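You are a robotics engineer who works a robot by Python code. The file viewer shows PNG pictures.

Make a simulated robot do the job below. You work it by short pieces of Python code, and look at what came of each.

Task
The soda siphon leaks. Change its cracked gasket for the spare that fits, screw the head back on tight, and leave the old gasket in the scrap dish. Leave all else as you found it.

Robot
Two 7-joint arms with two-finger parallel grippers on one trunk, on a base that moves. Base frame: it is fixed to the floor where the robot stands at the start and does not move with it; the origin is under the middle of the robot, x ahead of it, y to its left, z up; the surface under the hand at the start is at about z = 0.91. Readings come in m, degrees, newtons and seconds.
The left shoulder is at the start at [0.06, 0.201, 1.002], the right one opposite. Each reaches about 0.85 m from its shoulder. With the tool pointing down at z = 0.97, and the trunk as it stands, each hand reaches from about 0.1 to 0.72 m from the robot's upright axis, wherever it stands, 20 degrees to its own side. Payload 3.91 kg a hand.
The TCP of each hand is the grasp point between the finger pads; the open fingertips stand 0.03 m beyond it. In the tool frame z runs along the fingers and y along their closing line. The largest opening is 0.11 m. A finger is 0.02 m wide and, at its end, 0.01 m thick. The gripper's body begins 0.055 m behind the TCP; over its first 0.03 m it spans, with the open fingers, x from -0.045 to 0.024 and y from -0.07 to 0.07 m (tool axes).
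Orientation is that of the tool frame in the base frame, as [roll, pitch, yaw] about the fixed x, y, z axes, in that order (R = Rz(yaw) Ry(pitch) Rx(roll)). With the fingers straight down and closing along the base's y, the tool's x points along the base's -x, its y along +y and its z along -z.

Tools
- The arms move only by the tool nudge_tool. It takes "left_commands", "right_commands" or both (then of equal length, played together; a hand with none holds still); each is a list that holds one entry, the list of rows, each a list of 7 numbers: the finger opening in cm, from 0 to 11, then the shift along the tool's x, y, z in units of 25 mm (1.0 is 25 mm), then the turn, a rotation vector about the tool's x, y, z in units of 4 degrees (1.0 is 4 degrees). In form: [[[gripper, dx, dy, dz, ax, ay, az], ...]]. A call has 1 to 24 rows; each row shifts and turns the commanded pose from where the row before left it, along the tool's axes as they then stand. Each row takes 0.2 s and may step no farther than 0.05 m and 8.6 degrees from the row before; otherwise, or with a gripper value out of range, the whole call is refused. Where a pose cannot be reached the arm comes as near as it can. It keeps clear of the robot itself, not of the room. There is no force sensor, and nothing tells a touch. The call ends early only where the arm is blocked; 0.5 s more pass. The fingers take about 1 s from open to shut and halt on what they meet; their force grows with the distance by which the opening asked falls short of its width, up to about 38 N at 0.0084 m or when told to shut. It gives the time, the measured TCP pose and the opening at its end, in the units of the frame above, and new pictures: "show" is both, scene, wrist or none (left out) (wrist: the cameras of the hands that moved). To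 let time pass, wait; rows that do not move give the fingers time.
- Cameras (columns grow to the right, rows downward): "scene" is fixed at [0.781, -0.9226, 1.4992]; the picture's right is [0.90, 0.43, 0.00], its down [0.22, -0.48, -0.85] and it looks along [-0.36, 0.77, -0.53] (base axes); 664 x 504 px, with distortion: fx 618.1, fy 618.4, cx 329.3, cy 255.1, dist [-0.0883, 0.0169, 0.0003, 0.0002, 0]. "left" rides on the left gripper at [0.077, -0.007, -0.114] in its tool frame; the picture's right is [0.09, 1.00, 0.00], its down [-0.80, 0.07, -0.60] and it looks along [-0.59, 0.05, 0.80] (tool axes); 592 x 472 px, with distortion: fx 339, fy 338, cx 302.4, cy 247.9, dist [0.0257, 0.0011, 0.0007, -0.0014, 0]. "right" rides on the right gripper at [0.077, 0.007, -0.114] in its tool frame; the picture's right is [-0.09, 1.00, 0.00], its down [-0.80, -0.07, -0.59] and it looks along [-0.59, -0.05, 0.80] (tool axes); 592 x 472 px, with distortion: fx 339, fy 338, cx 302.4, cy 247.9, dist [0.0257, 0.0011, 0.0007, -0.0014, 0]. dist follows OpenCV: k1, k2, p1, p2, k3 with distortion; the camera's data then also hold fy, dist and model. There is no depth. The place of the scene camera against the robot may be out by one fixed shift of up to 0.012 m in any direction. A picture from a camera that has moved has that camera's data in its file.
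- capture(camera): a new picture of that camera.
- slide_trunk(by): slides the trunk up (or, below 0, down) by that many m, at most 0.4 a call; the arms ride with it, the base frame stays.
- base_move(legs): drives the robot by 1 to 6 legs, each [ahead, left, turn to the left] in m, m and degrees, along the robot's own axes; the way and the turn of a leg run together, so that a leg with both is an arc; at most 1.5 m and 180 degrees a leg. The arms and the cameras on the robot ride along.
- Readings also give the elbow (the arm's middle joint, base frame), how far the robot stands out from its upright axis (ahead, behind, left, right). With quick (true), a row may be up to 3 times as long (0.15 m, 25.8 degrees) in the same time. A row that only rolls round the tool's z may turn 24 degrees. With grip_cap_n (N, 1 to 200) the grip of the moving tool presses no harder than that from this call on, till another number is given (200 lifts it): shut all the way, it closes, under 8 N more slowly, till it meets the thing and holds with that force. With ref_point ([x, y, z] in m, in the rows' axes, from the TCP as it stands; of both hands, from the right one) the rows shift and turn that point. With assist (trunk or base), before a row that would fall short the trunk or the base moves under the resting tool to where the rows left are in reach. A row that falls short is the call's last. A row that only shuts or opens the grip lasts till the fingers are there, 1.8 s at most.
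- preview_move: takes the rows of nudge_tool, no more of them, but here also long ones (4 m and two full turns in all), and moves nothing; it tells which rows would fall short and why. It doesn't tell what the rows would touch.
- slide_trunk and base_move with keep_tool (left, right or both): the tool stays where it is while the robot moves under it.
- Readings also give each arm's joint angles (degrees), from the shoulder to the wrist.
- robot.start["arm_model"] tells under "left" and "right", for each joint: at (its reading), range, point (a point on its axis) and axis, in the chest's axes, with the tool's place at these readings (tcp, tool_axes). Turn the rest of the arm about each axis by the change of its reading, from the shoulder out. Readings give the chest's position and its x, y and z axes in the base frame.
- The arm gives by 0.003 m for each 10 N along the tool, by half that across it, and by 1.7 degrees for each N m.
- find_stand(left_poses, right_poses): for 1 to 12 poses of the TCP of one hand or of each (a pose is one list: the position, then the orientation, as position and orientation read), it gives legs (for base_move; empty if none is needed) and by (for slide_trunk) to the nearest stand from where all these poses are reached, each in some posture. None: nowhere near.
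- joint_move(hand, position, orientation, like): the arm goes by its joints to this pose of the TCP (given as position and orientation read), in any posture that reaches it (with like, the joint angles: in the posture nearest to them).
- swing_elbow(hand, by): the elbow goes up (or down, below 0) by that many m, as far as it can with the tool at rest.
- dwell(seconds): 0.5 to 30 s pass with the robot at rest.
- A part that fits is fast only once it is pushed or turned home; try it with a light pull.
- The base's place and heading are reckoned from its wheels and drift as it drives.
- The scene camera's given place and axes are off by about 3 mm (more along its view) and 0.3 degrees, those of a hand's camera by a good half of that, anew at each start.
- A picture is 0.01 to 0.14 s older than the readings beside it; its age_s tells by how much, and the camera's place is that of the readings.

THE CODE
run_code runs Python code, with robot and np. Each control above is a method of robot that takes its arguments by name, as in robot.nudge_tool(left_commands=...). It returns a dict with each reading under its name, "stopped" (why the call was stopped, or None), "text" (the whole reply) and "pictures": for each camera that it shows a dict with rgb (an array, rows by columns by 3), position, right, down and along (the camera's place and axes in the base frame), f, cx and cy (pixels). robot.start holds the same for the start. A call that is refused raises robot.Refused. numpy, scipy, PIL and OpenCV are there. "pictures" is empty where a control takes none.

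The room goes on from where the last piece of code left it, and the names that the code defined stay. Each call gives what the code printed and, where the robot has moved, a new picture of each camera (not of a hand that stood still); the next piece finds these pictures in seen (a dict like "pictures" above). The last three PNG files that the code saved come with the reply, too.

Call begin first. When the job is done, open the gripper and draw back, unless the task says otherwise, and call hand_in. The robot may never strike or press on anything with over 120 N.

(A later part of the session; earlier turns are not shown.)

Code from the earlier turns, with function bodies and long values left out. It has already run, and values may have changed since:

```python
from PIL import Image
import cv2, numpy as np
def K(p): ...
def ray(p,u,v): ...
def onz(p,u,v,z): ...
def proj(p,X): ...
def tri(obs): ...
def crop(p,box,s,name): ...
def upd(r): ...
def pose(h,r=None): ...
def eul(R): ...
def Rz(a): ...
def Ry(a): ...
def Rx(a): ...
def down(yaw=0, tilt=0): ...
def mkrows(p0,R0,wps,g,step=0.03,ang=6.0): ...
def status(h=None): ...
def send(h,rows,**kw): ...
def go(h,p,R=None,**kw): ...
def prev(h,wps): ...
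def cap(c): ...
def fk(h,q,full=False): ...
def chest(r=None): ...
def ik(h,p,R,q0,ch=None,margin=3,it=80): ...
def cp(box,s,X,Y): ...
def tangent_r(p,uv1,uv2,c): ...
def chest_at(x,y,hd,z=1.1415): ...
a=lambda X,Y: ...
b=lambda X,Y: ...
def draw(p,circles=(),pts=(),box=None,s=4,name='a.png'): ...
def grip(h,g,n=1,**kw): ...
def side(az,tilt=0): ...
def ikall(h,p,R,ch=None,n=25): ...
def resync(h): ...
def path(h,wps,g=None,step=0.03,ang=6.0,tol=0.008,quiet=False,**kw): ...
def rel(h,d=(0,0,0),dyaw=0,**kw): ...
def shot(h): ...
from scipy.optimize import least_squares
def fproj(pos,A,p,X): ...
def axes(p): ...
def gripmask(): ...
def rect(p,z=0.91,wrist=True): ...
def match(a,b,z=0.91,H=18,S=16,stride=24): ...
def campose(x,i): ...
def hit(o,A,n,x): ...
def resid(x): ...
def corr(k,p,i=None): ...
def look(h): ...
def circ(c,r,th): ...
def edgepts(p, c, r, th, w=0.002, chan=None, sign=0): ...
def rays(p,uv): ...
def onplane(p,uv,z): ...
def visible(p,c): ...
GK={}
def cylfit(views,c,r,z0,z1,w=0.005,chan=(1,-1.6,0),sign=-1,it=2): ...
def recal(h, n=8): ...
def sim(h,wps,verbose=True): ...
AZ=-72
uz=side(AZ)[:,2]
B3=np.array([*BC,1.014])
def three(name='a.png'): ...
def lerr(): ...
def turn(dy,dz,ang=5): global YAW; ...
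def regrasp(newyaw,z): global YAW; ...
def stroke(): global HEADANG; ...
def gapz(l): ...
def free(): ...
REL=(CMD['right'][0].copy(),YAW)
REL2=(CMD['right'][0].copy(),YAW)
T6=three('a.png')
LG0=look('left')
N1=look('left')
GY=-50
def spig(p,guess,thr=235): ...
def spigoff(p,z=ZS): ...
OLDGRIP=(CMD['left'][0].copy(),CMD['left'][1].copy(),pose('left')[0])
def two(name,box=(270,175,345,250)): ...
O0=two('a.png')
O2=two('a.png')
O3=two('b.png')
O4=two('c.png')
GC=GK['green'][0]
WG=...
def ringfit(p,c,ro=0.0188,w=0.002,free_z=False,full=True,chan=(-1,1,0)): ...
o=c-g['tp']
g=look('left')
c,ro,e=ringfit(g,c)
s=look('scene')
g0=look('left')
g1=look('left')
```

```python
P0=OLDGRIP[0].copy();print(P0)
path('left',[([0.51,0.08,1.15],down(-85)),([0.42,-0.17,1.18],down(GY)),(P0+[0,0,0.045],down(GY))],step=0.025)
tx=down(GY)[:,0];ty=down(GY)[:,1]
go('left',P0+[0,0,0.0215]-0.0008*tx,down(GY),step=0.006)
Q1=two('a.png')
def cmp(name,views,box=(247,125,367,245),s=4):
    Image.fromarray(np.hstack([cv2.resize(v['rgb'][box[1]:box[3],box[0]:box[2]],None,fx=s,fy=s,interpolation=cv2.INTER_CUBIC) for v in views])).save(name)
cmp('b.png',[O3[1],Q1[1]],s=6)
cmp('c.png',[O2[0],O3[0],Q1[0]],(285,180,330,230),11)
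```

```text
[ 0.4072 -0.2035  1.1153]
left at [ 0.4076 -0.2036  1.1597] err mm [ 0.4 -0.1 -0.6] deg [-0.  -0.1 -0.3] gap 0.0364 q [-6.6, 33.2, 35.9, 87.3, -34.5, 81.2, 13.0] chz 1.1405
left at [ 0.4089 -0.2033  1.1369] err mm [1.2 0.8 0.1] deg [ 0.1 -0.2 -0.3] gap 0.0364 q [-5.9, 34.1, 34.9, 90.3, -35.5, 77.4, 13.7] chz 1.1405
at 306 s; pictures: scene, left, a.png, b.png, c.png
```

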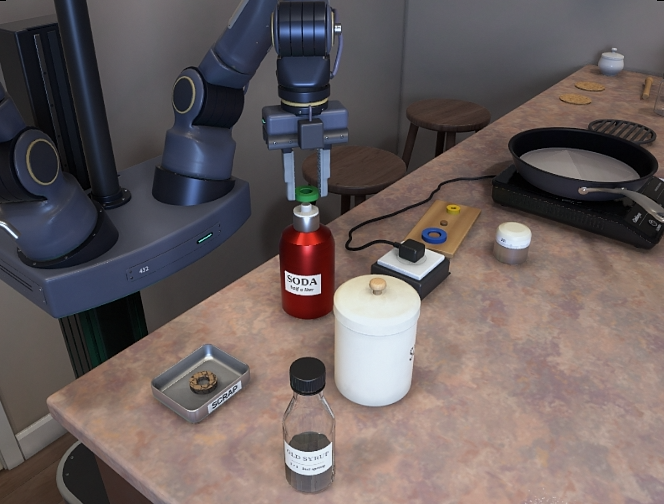

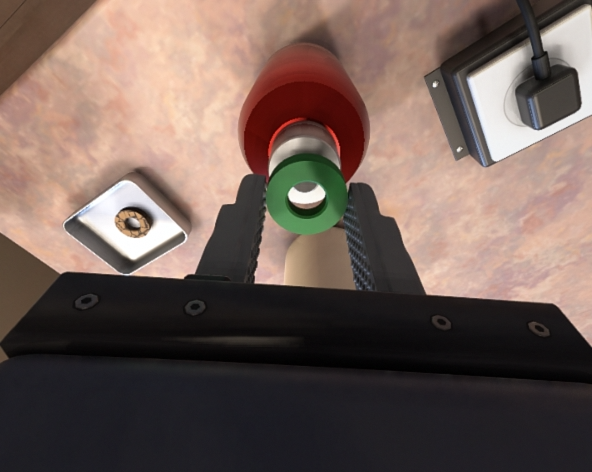

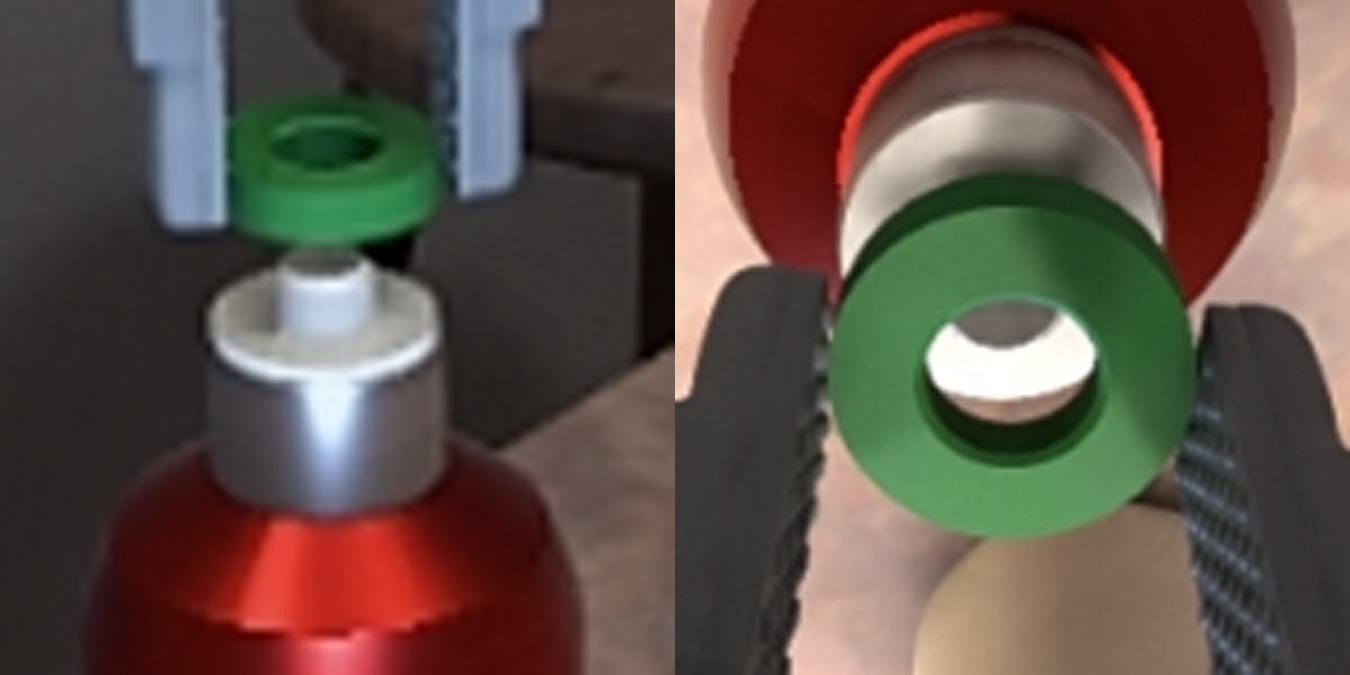

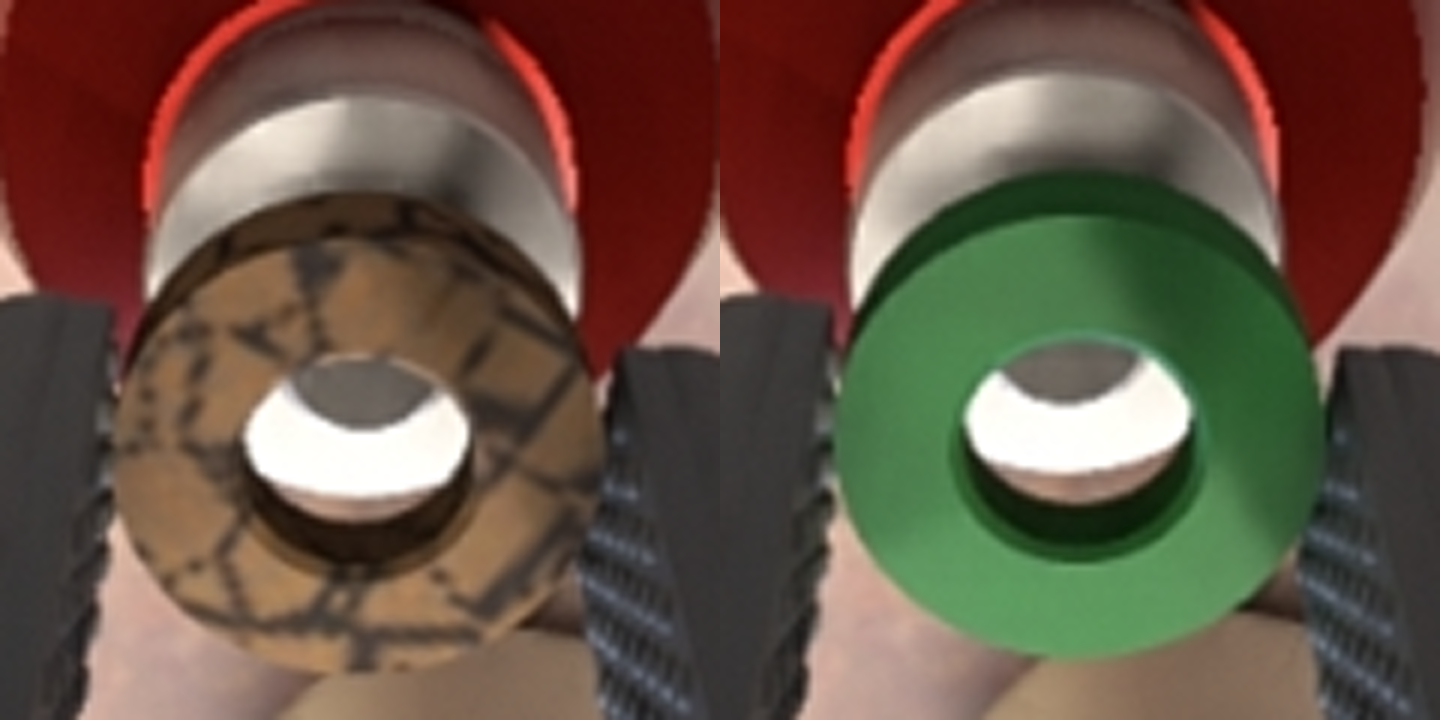

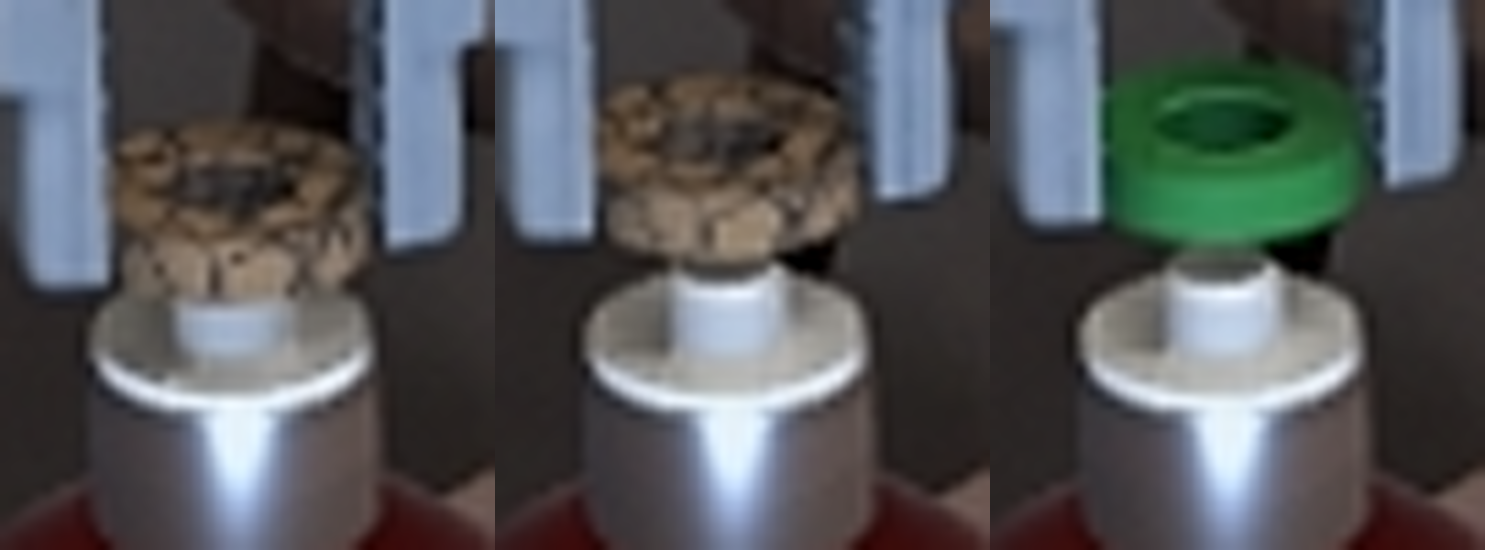

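```python
rel('left',-0.0008*ty+[0,0,-0.008],step=0.003)
Q2=two('a.png')
cmp('b.png',[O2[1],Q2[1]],s=6)
cmp('c.png',[O2[0],Q2[0]],(285,180,330,230),14)
```

```text
left at [ 0.4067 -0.2022  1.1287] err mm [-0.4  2.4 -0.1] deg [ 0.3 -0.   0.3] gap 0.0364 q [-6.0, 34.6, 34.5, 91.2, -35.8, 76.3, 14.7] chz 1.1405
at 307 s; pictures: scene, left, a.png, b.png, c.png
```

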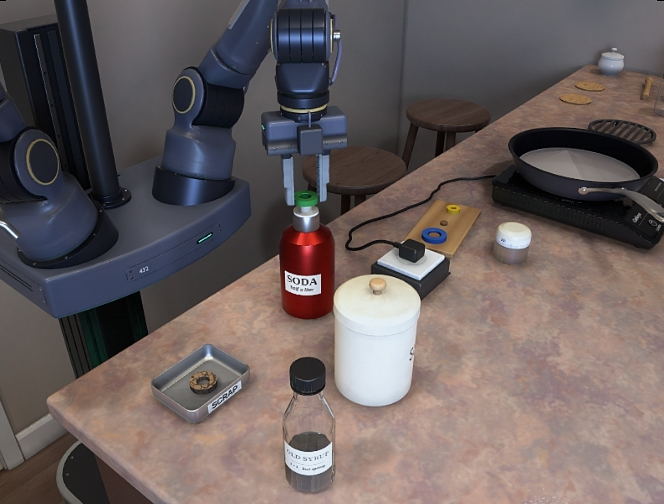

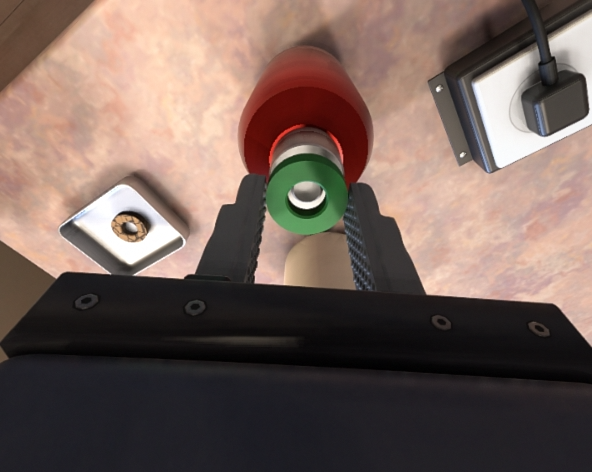

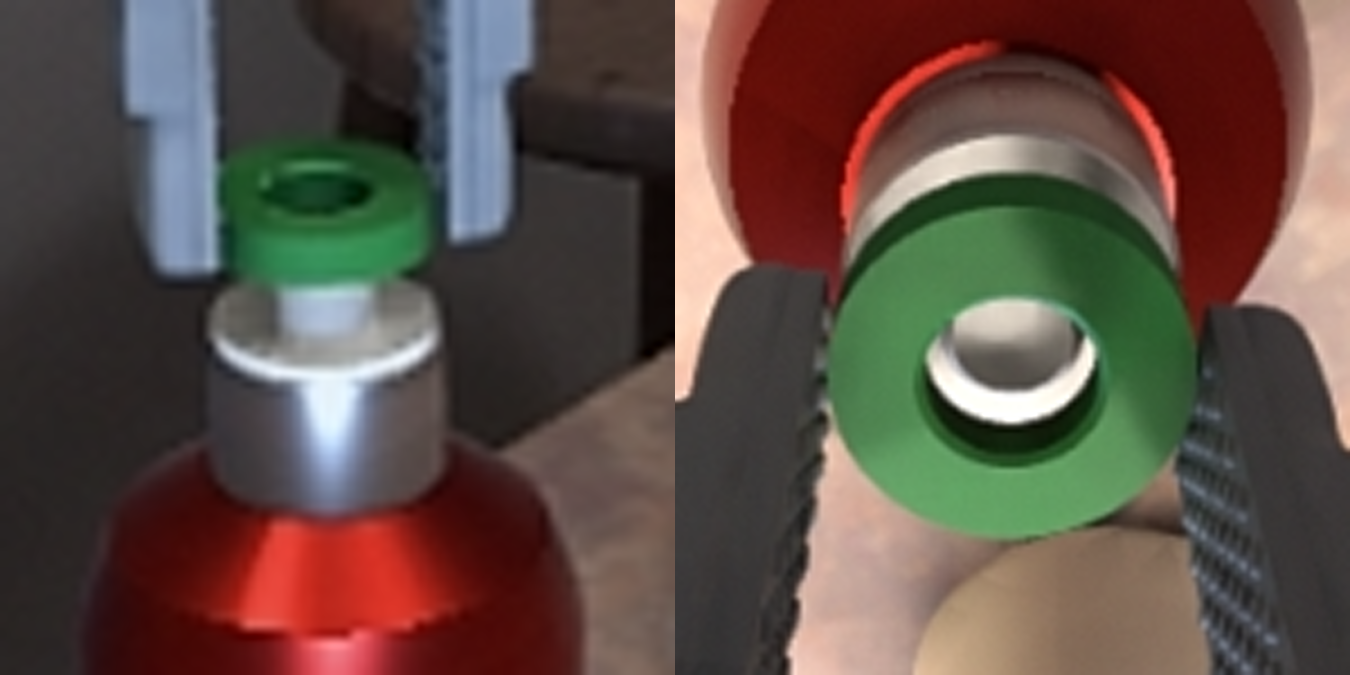

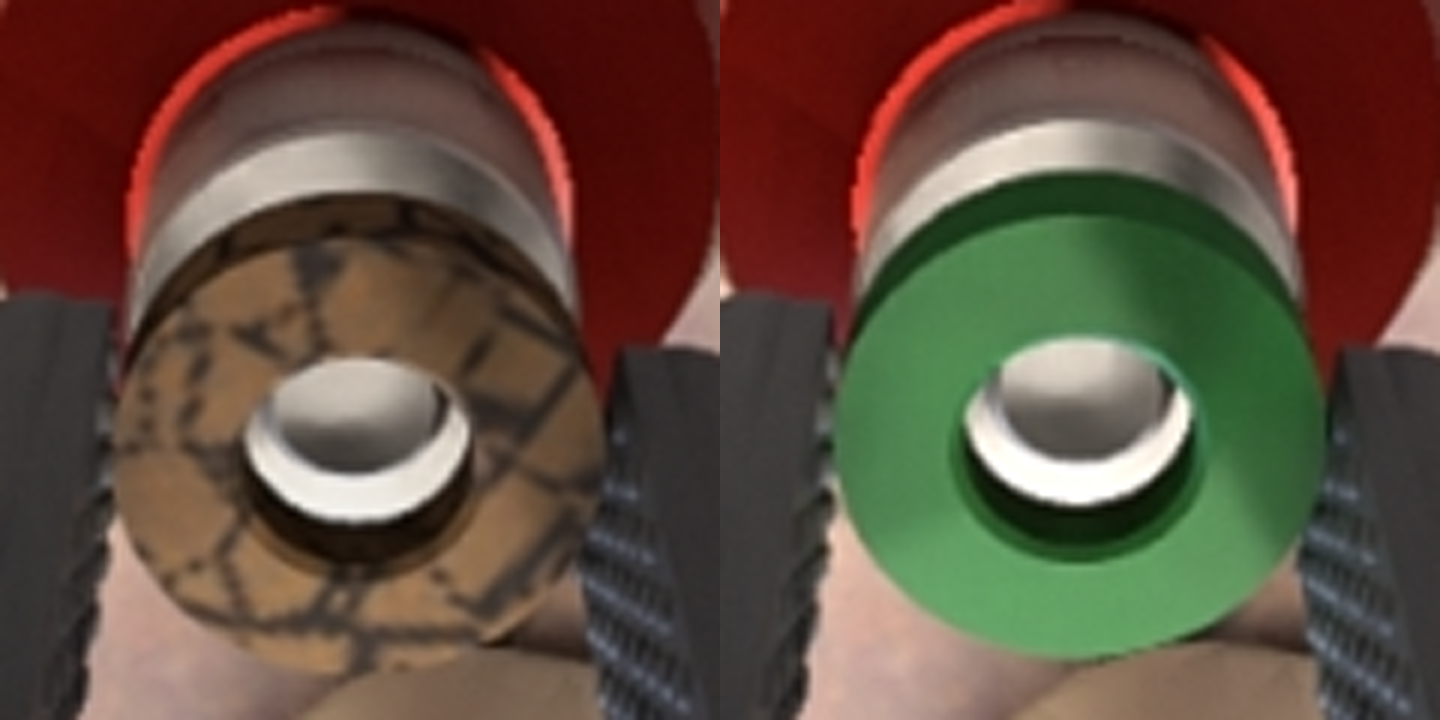

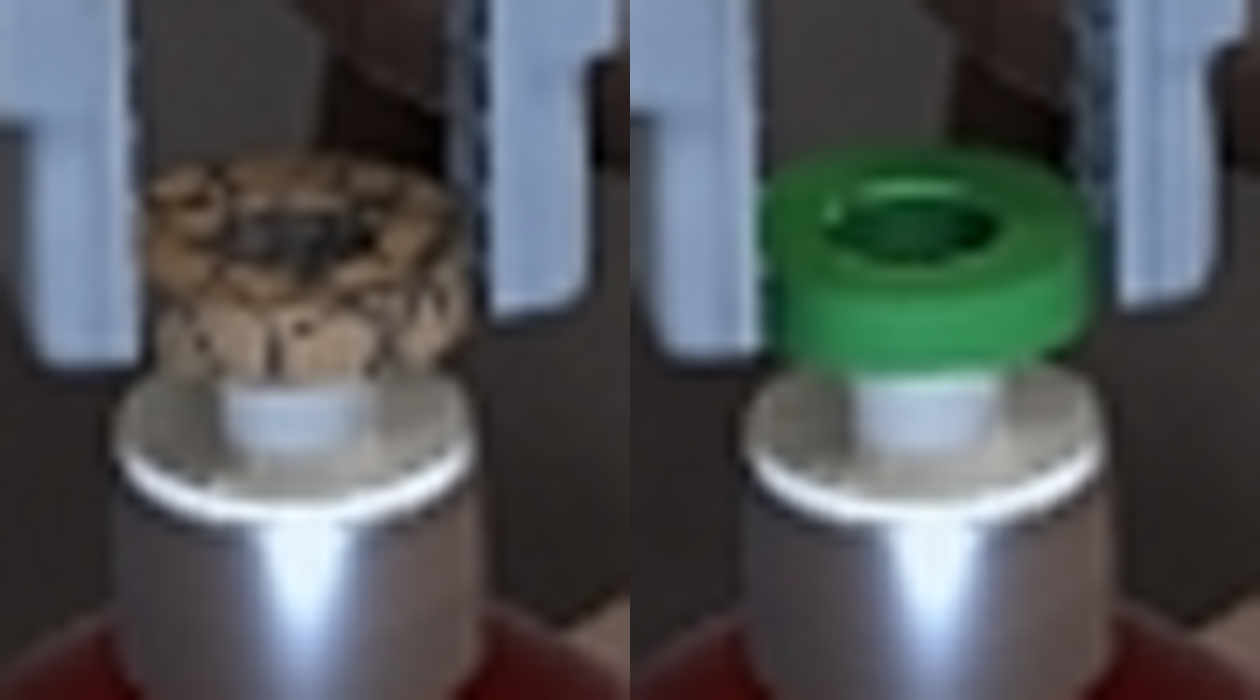

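```python
rel('left',-0.0004*tx+0.0003*ty+[0,0,-0.007],step=0.0015)
Q3=two('a.png')
```

```text
left at [ 0.407  -0.2032  1.1213] err mm [-0.6  1.5 -0.5] deg [ 0.3 -0.   0.3] gap 0.0364 q [-5.8, 35.0, 34.1, 91.9, -36.2, 75.2, 14.9] chz 1.1405
at 308 s; pictures: scene, left, a.png
```

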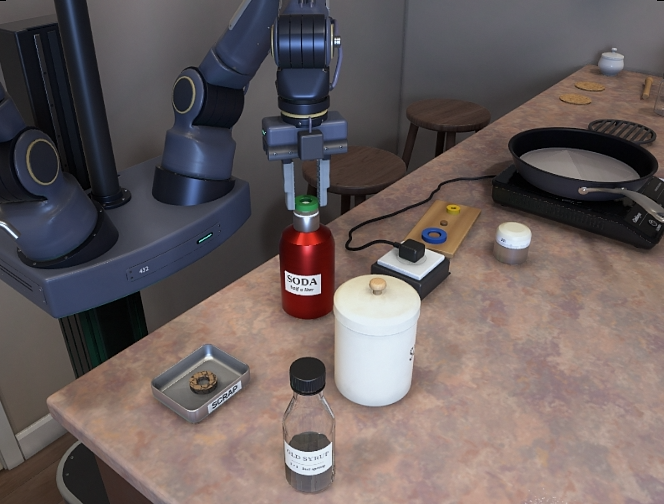

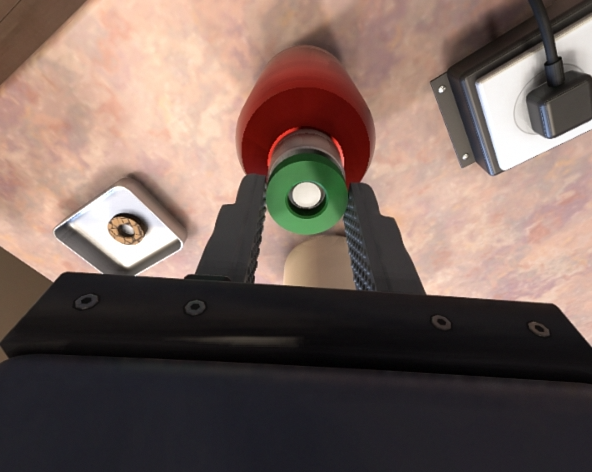

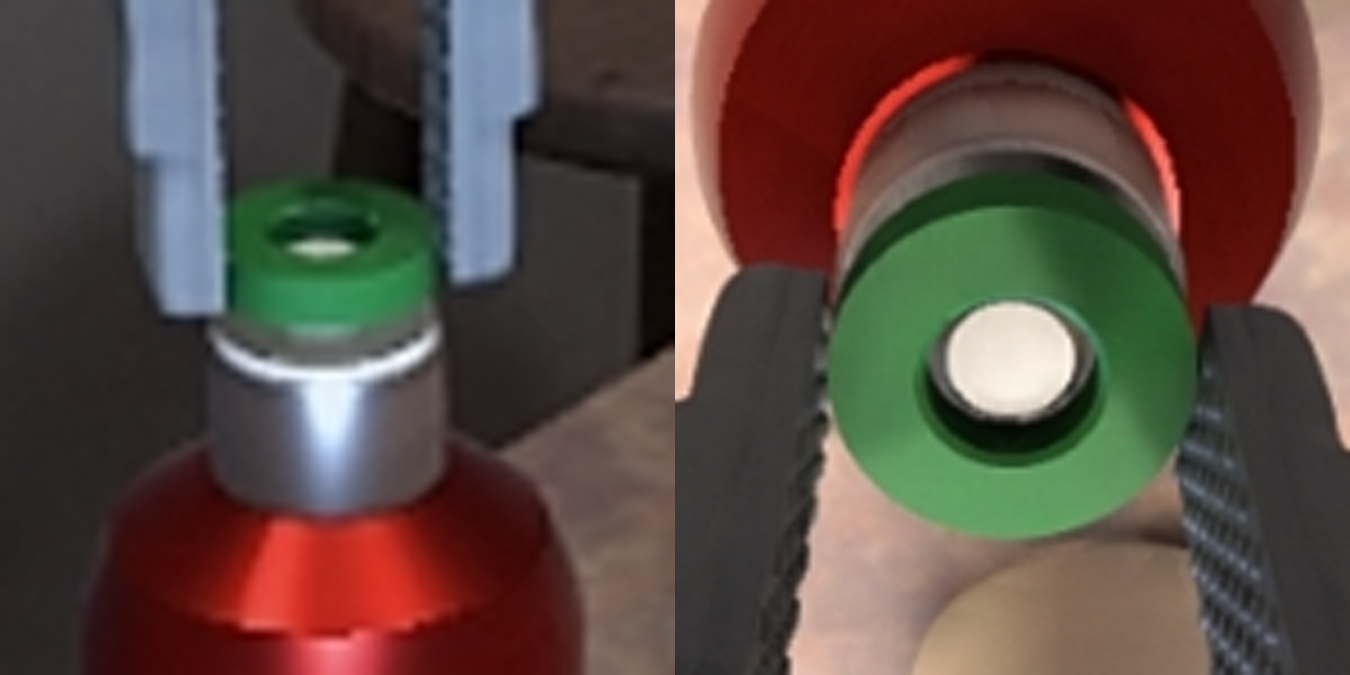

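```python
rel('left',[0,0,-0.006],step=0.0015)
Q4=two('a.png')
rel('left',[0,0,-0.003],step=0.001)
Q5=two('b.png')
cmp('c.png',[O0[0],Q4[0],Q5[0]],(285,180,330,230),11)
```

```text
left at [ 0.4088 -0.202   1.1158] err mm [ 1.2  2.7 -0. ] deg [ 0.3 -0.   0.3] gap 0.0364 q [-5.6, 35.4, 33.8, 92.3, -36.5, 74.4, 14.9] chz 1.1405
left at [ 0.4073 -0.2026  1.1155] err mm [-0.3  2.1  2.7] deg [ 0.3 -0.2  0.1] gap 0.0364 q [-5.8, 35.4, 33.7, 92.5, -36.7, 74.2, 15.1] chz 1.1407
at 310 s; pictures: scene, left, a.png, b.png, c.png
```

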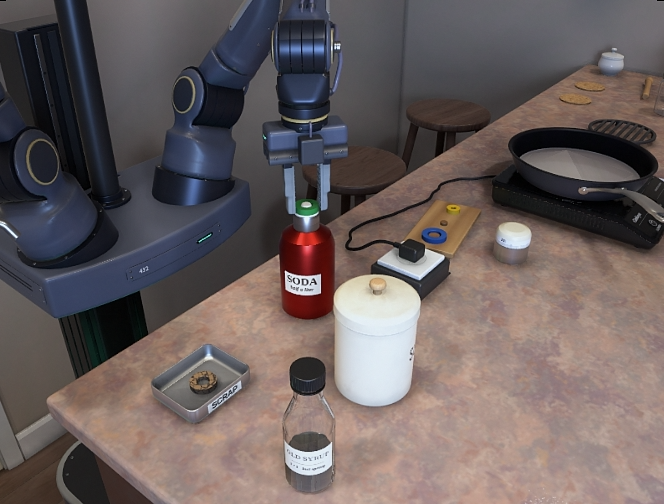

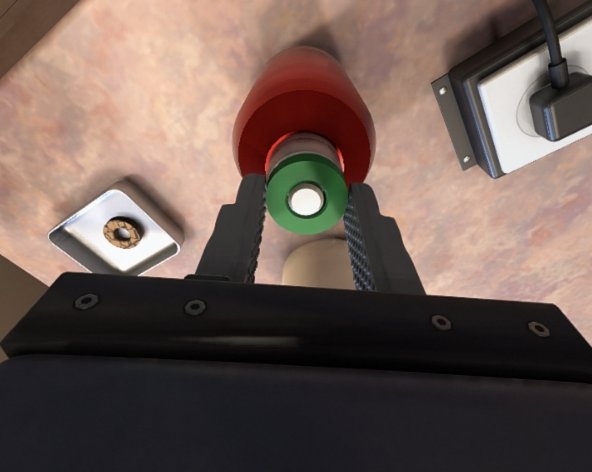

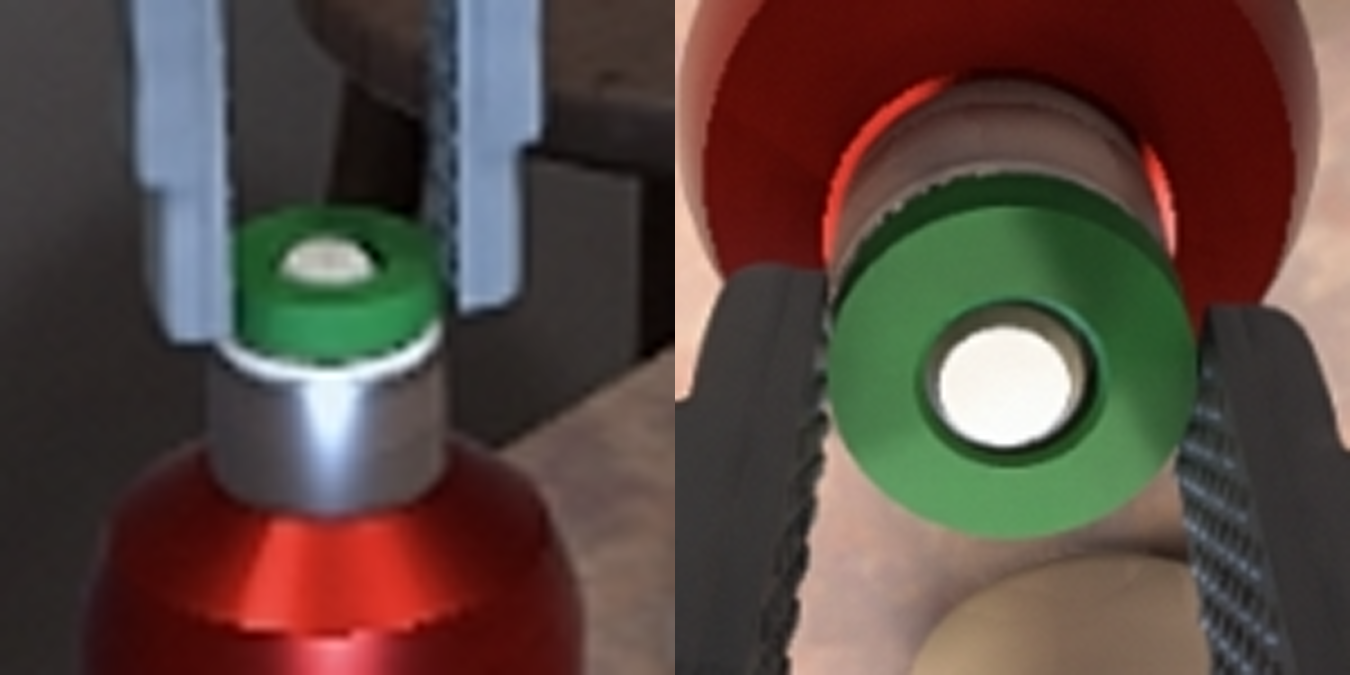

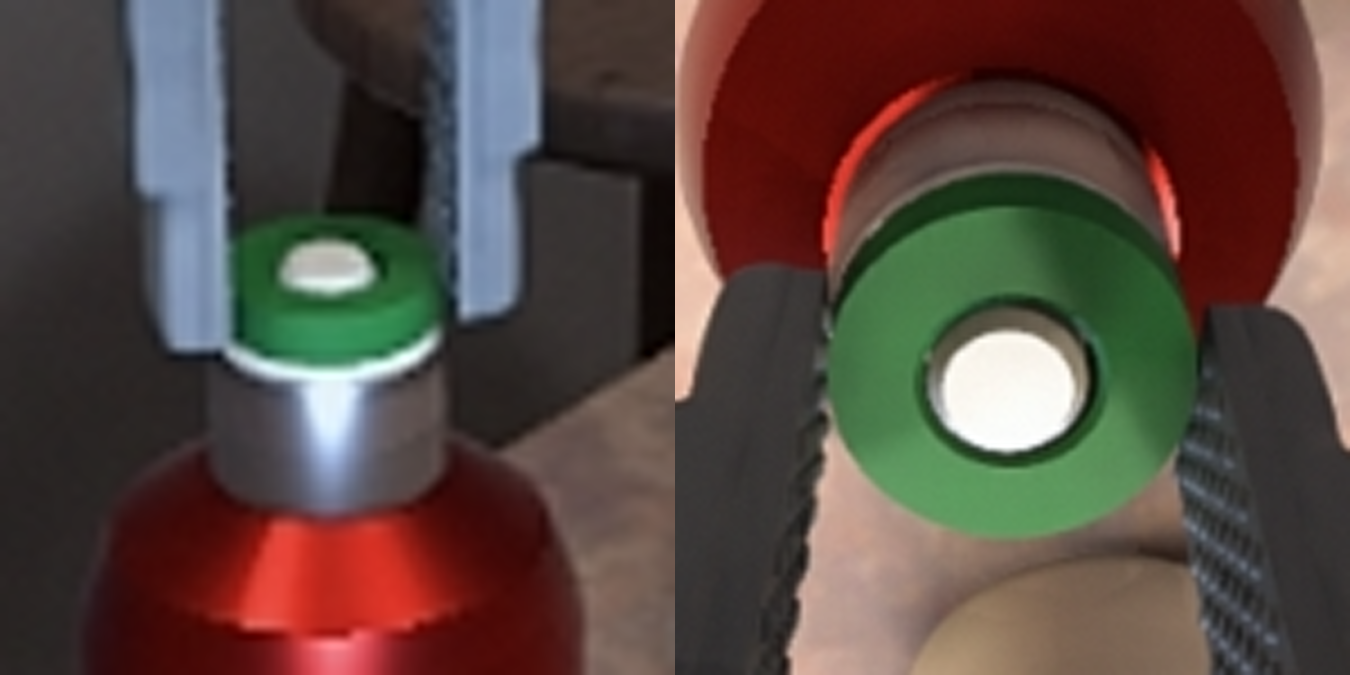

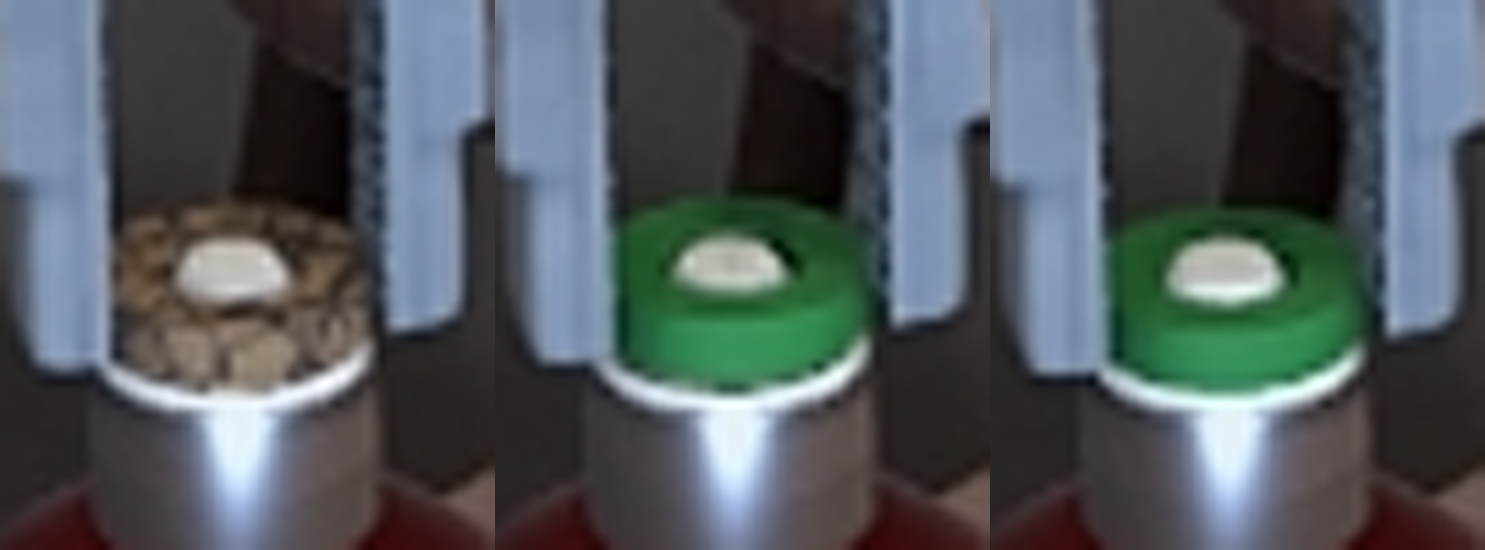

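```python
rel('left',[0,0,0.0012],step=0.001)
grip('left',5.2,2)
rel('left',[0,0,0.05],step=0.012)
n=look('left');print(spigoff(n))
grip('left',11,1,grip_cap_n=200)
WB=[([0.37,-0.12,1.20],down(30)),([0.37,-0.06,1.18],side(AZ,60)),([0.375,-0.09,1.12],side(AZ,10)),(B3+[0,0,0.06]-0.07*uz,side(AZ))]
sim('left',WB)
path('left',WB,ang=7)
go('left',B3+[0,0,0.06]-0.02*uz,side(AZ),step=0.015);M2=look('left')
go('left',B3+[0,0,0.025]-0.005*uz,side(AZ),step=0.01);M1=look('left')
cmp('a.png',[N1,M1],(245,50,395,200),5)
```

```text
left at [ 0.4074 -0.2025  1.1156] err mm [-0.2  2.2  1.6] deg [ 0.2 -0.4  0. ] gap 0.0364 q [-5.7, 35.4, 33.7, 92.5, -36.7, 74.1, 15.0] chz 1.1405
left gap 0.0523 pos [0.4072, -0.2031, 1.1136] [179.7, 0.0, 130.0]
left at [ 0.4054 -0.2028  1.166 ] err mm [-2.2  1.9  2. ] deg [ 0.3 -0.3  0. ] gap 0.0523 q [-7.5, 32.2, 34.9, 87.2, -33.6, 81.7, 12.9] chz 1.1405
(array([ 0.4061, -0.2019,  1.0935]), array([ 0.0007,  0.0009, -0.0725]))
left gap 0.11 pos [0.4058, -0.2026, 1.1657] [179.8, -0.3, 130.1]
[ 0.37 -0.12  1.2 ] [-10.  14.  22.  98. -23.  81.  81.] 0.0002 elbow [0.1741 0.118  1.4532]
[ 0.37 -0.06  1.18] [  5.  -5.   9. 116.   7.  54. 119.] 0.0 elbow [0.0678 0.156  1.4579]
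[ 0.375 -0.09   1.12 ] [ 16.  16. -10. 135.  85.  65.  21.] 0.0 elbow [0.1886 0.1515 1.4376]
[ 0.385 -0.137  1.074] [ 17.  37.  -5. 133.  99.  74.  -0.] 0.0002 elbow [0.2951 0.1404 1.3738]
left at [ 0.3866 -0.1363  1.0738] err mm [ 1.4  0.4 -0.2] deg [ 0.1 -0.3  0.1] gap 0.11 q [18.4, 36.6, -3.6, 133.4, 98.4, 73.3, -0.2] chz 1.1407
left at [ 0.399  -0.1811  1.0732] err mm [-1.6  3.2 -0.8] deg [ 0.1 -0.1 -0.1] gap 0.11 q [12.7, 40.6, 0.8, 130.6, 107.7, 69.5, -2.2] chz 1.14
left at [ 0.4041 -0.1965  1.039 ] err mm [-1.2  2.   0. ] deg [ 0.1 -0.1  0.2] gap 0.11 q [12.5, 48.6, 1.2, 127.3, 109.6, 70.7, -7.1] chz 1.1401
at 325 s; pictures: scene, left, a.png
```

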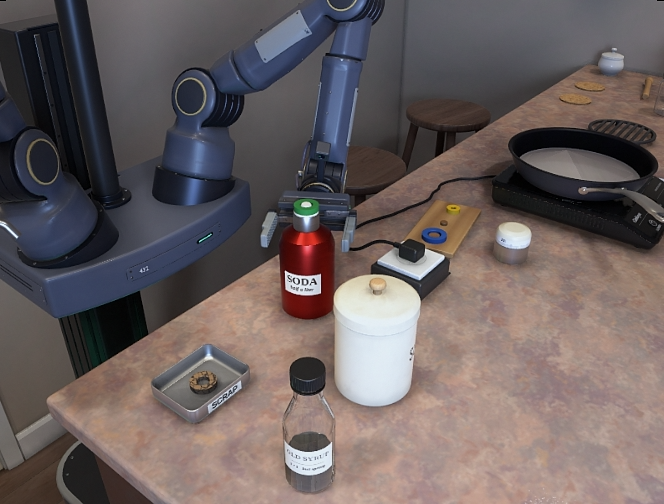

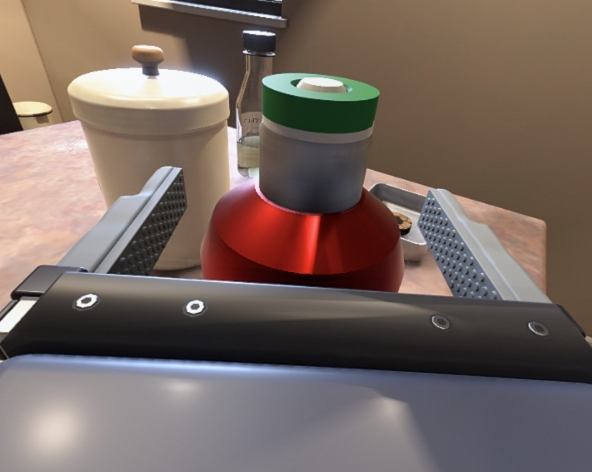

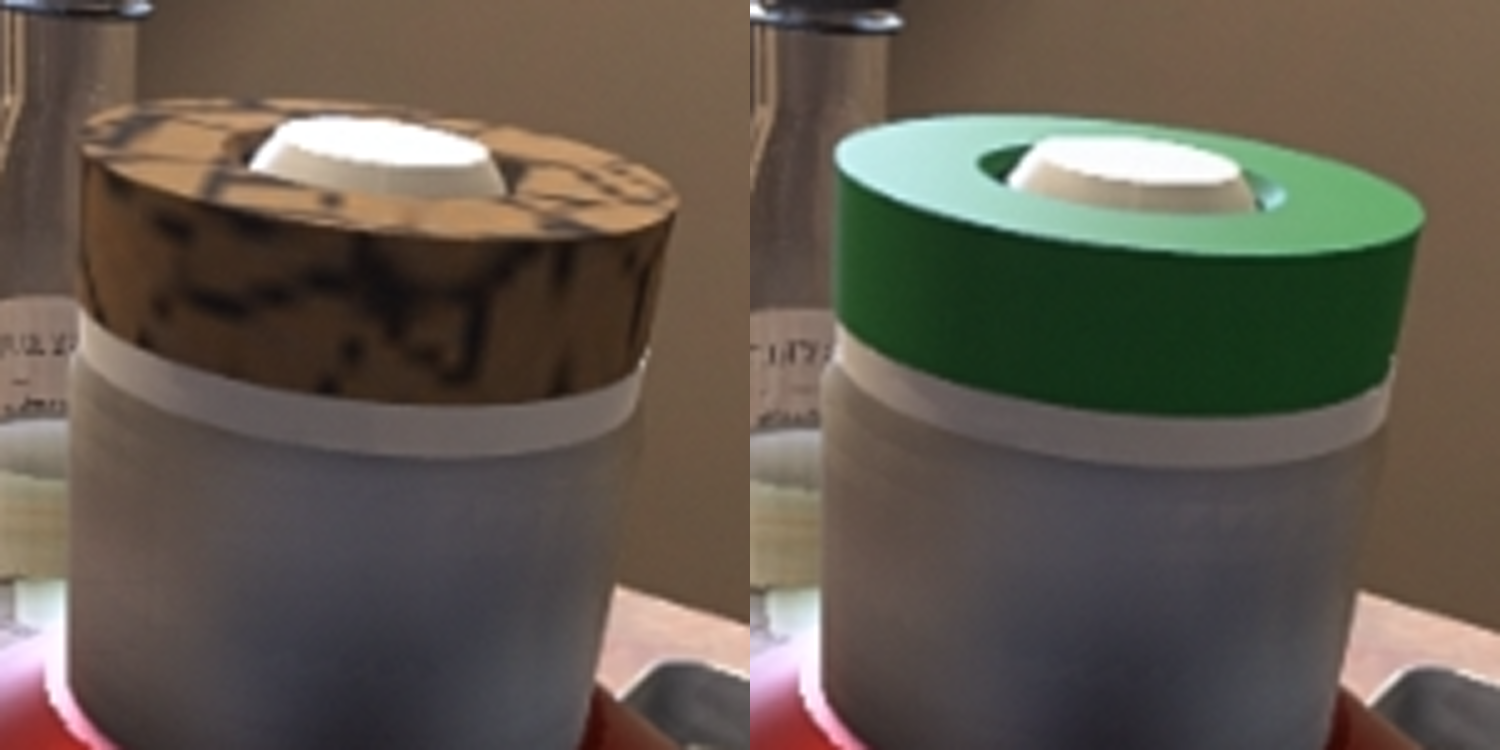

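```python
go('left',B3+[0.001,-0.001,0],side(AZ),step=0.008)
grip('left',9.3);grip('left',0,1,grip_cap_n=15);grip('left',0,2,grip_cap_n=200)
LG1=look('left')
cmp('a.png',[LG0,LG1],(190,0,450,260),3)
WR2=[([0.28,-0.50,1.20],down(80)),([0.38,-0.33,1.20],down(150)),([0.406,-0.21,1.19],down(215))]
path('right',WR2,step=0.02,ang=6)
print(REL,REL2)
```

```text
left at [ 0.4088 -0.2022  1.013 ] err mm [ 1.   2.1 -1. ] deg [ 0.1 -0.1  0.1] gap 0.11 q [12.9, 54.1, 1.0, 124.6, 110.0, 71.6, -9.9] chz 1.14
left gap 0.0931 pos [0.4076, -0.2031, 1.0145] [-142.1, -89.9, -110.0]
left gap 0.0856 pos [0.4071, -0.2032, 1.0149] [-177.0, -89.8, -75.0]
left gap 0.0858 pos [0.4071, -0.2032, 1.0149] [-178.0, -89.8, -73.9]
right at [ 0.407  -0.208   1.1871] err mm [ 1.   2.  -2.9] deg [ 0.1 -0.   0.2] gap 0.0517 q [-4.2, 53.5, 68.0, 75.8, -55.9, 100.3, -158.7] chz 1.1411
(array([ 0.4063, -0.2012,  1.1167]), 215) (array([ 0.4063, -0.2012,  1.1247]), 215)
at 336 s; pictures: scene, right, left, a.png
```

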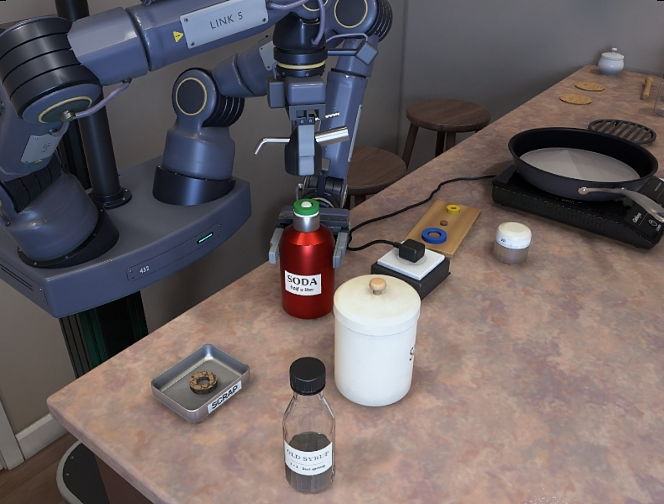

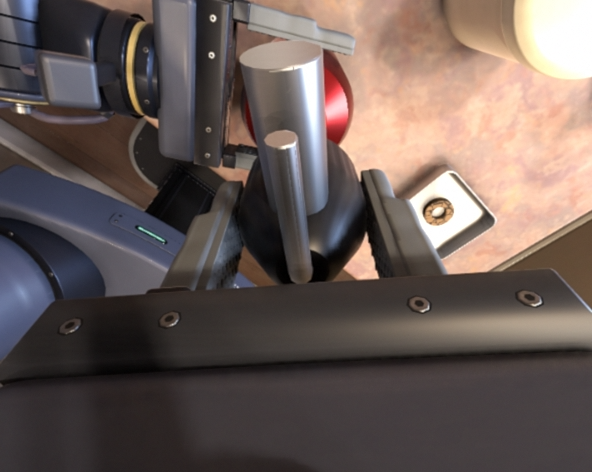

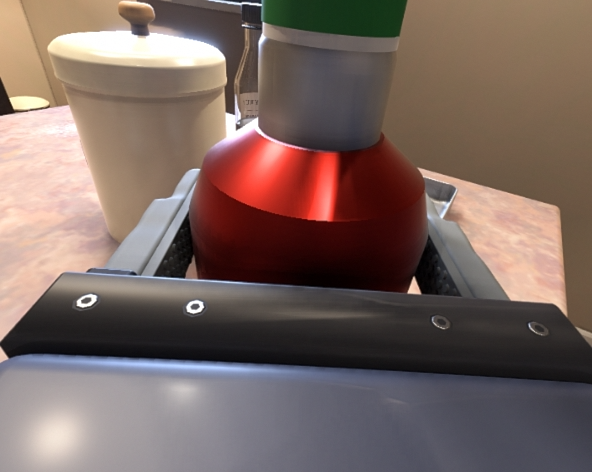

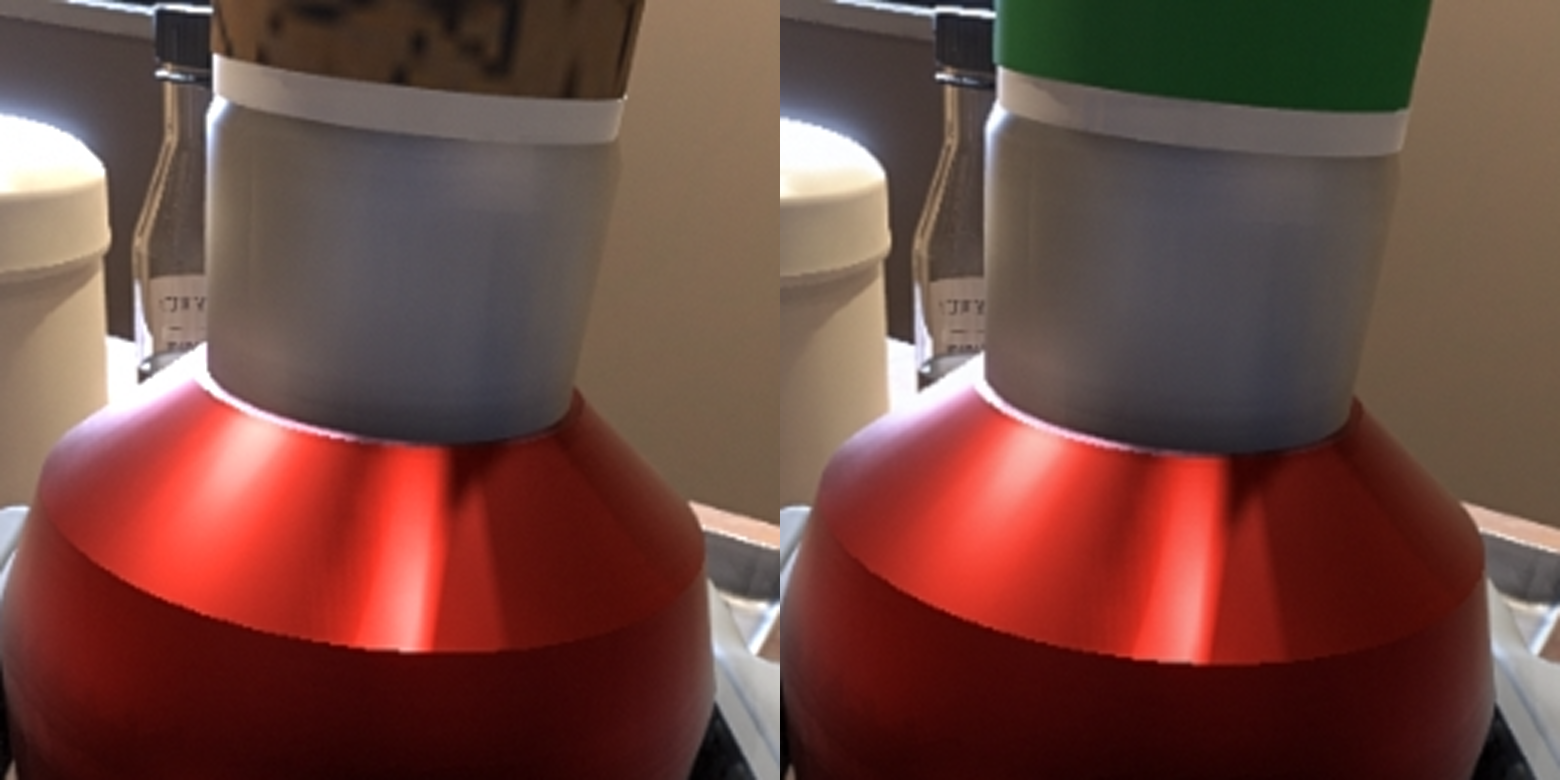

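```python
YAW=215
go('right',[0.4072,-0.2025,1.16],down(215),step=0.012)
go('right',[0.4072,-0.2025,1.1367],down(215),step=0.006)
U1=three('a.png')
cmp('b.png',[T6[0],U1[0]],(275,165,340,235),11)
```

```text
right at [ 0.4073 -0.2005  1.1561] err mm [ 0.1  2.  -3.9] deg [ 0.1 -0.1  0.1] gap 0.0517 q [-3.5, 55.9, 67.5, 78.7, -57.8, 97.2, -156.6] chz 1.1402
right at [ 0.4064 -0.2016  1.1339] err mm [-0.8  0.9 -2.8] deg [ 0.1 -0.1  0.2] gap 0.0517 q [-2.2, 57.1, 66.3, 81.6, -58.9, 94.3, -155.7] chz 1.1401
at 338 s; pictures: scene, right, left, a.png, b.png
```

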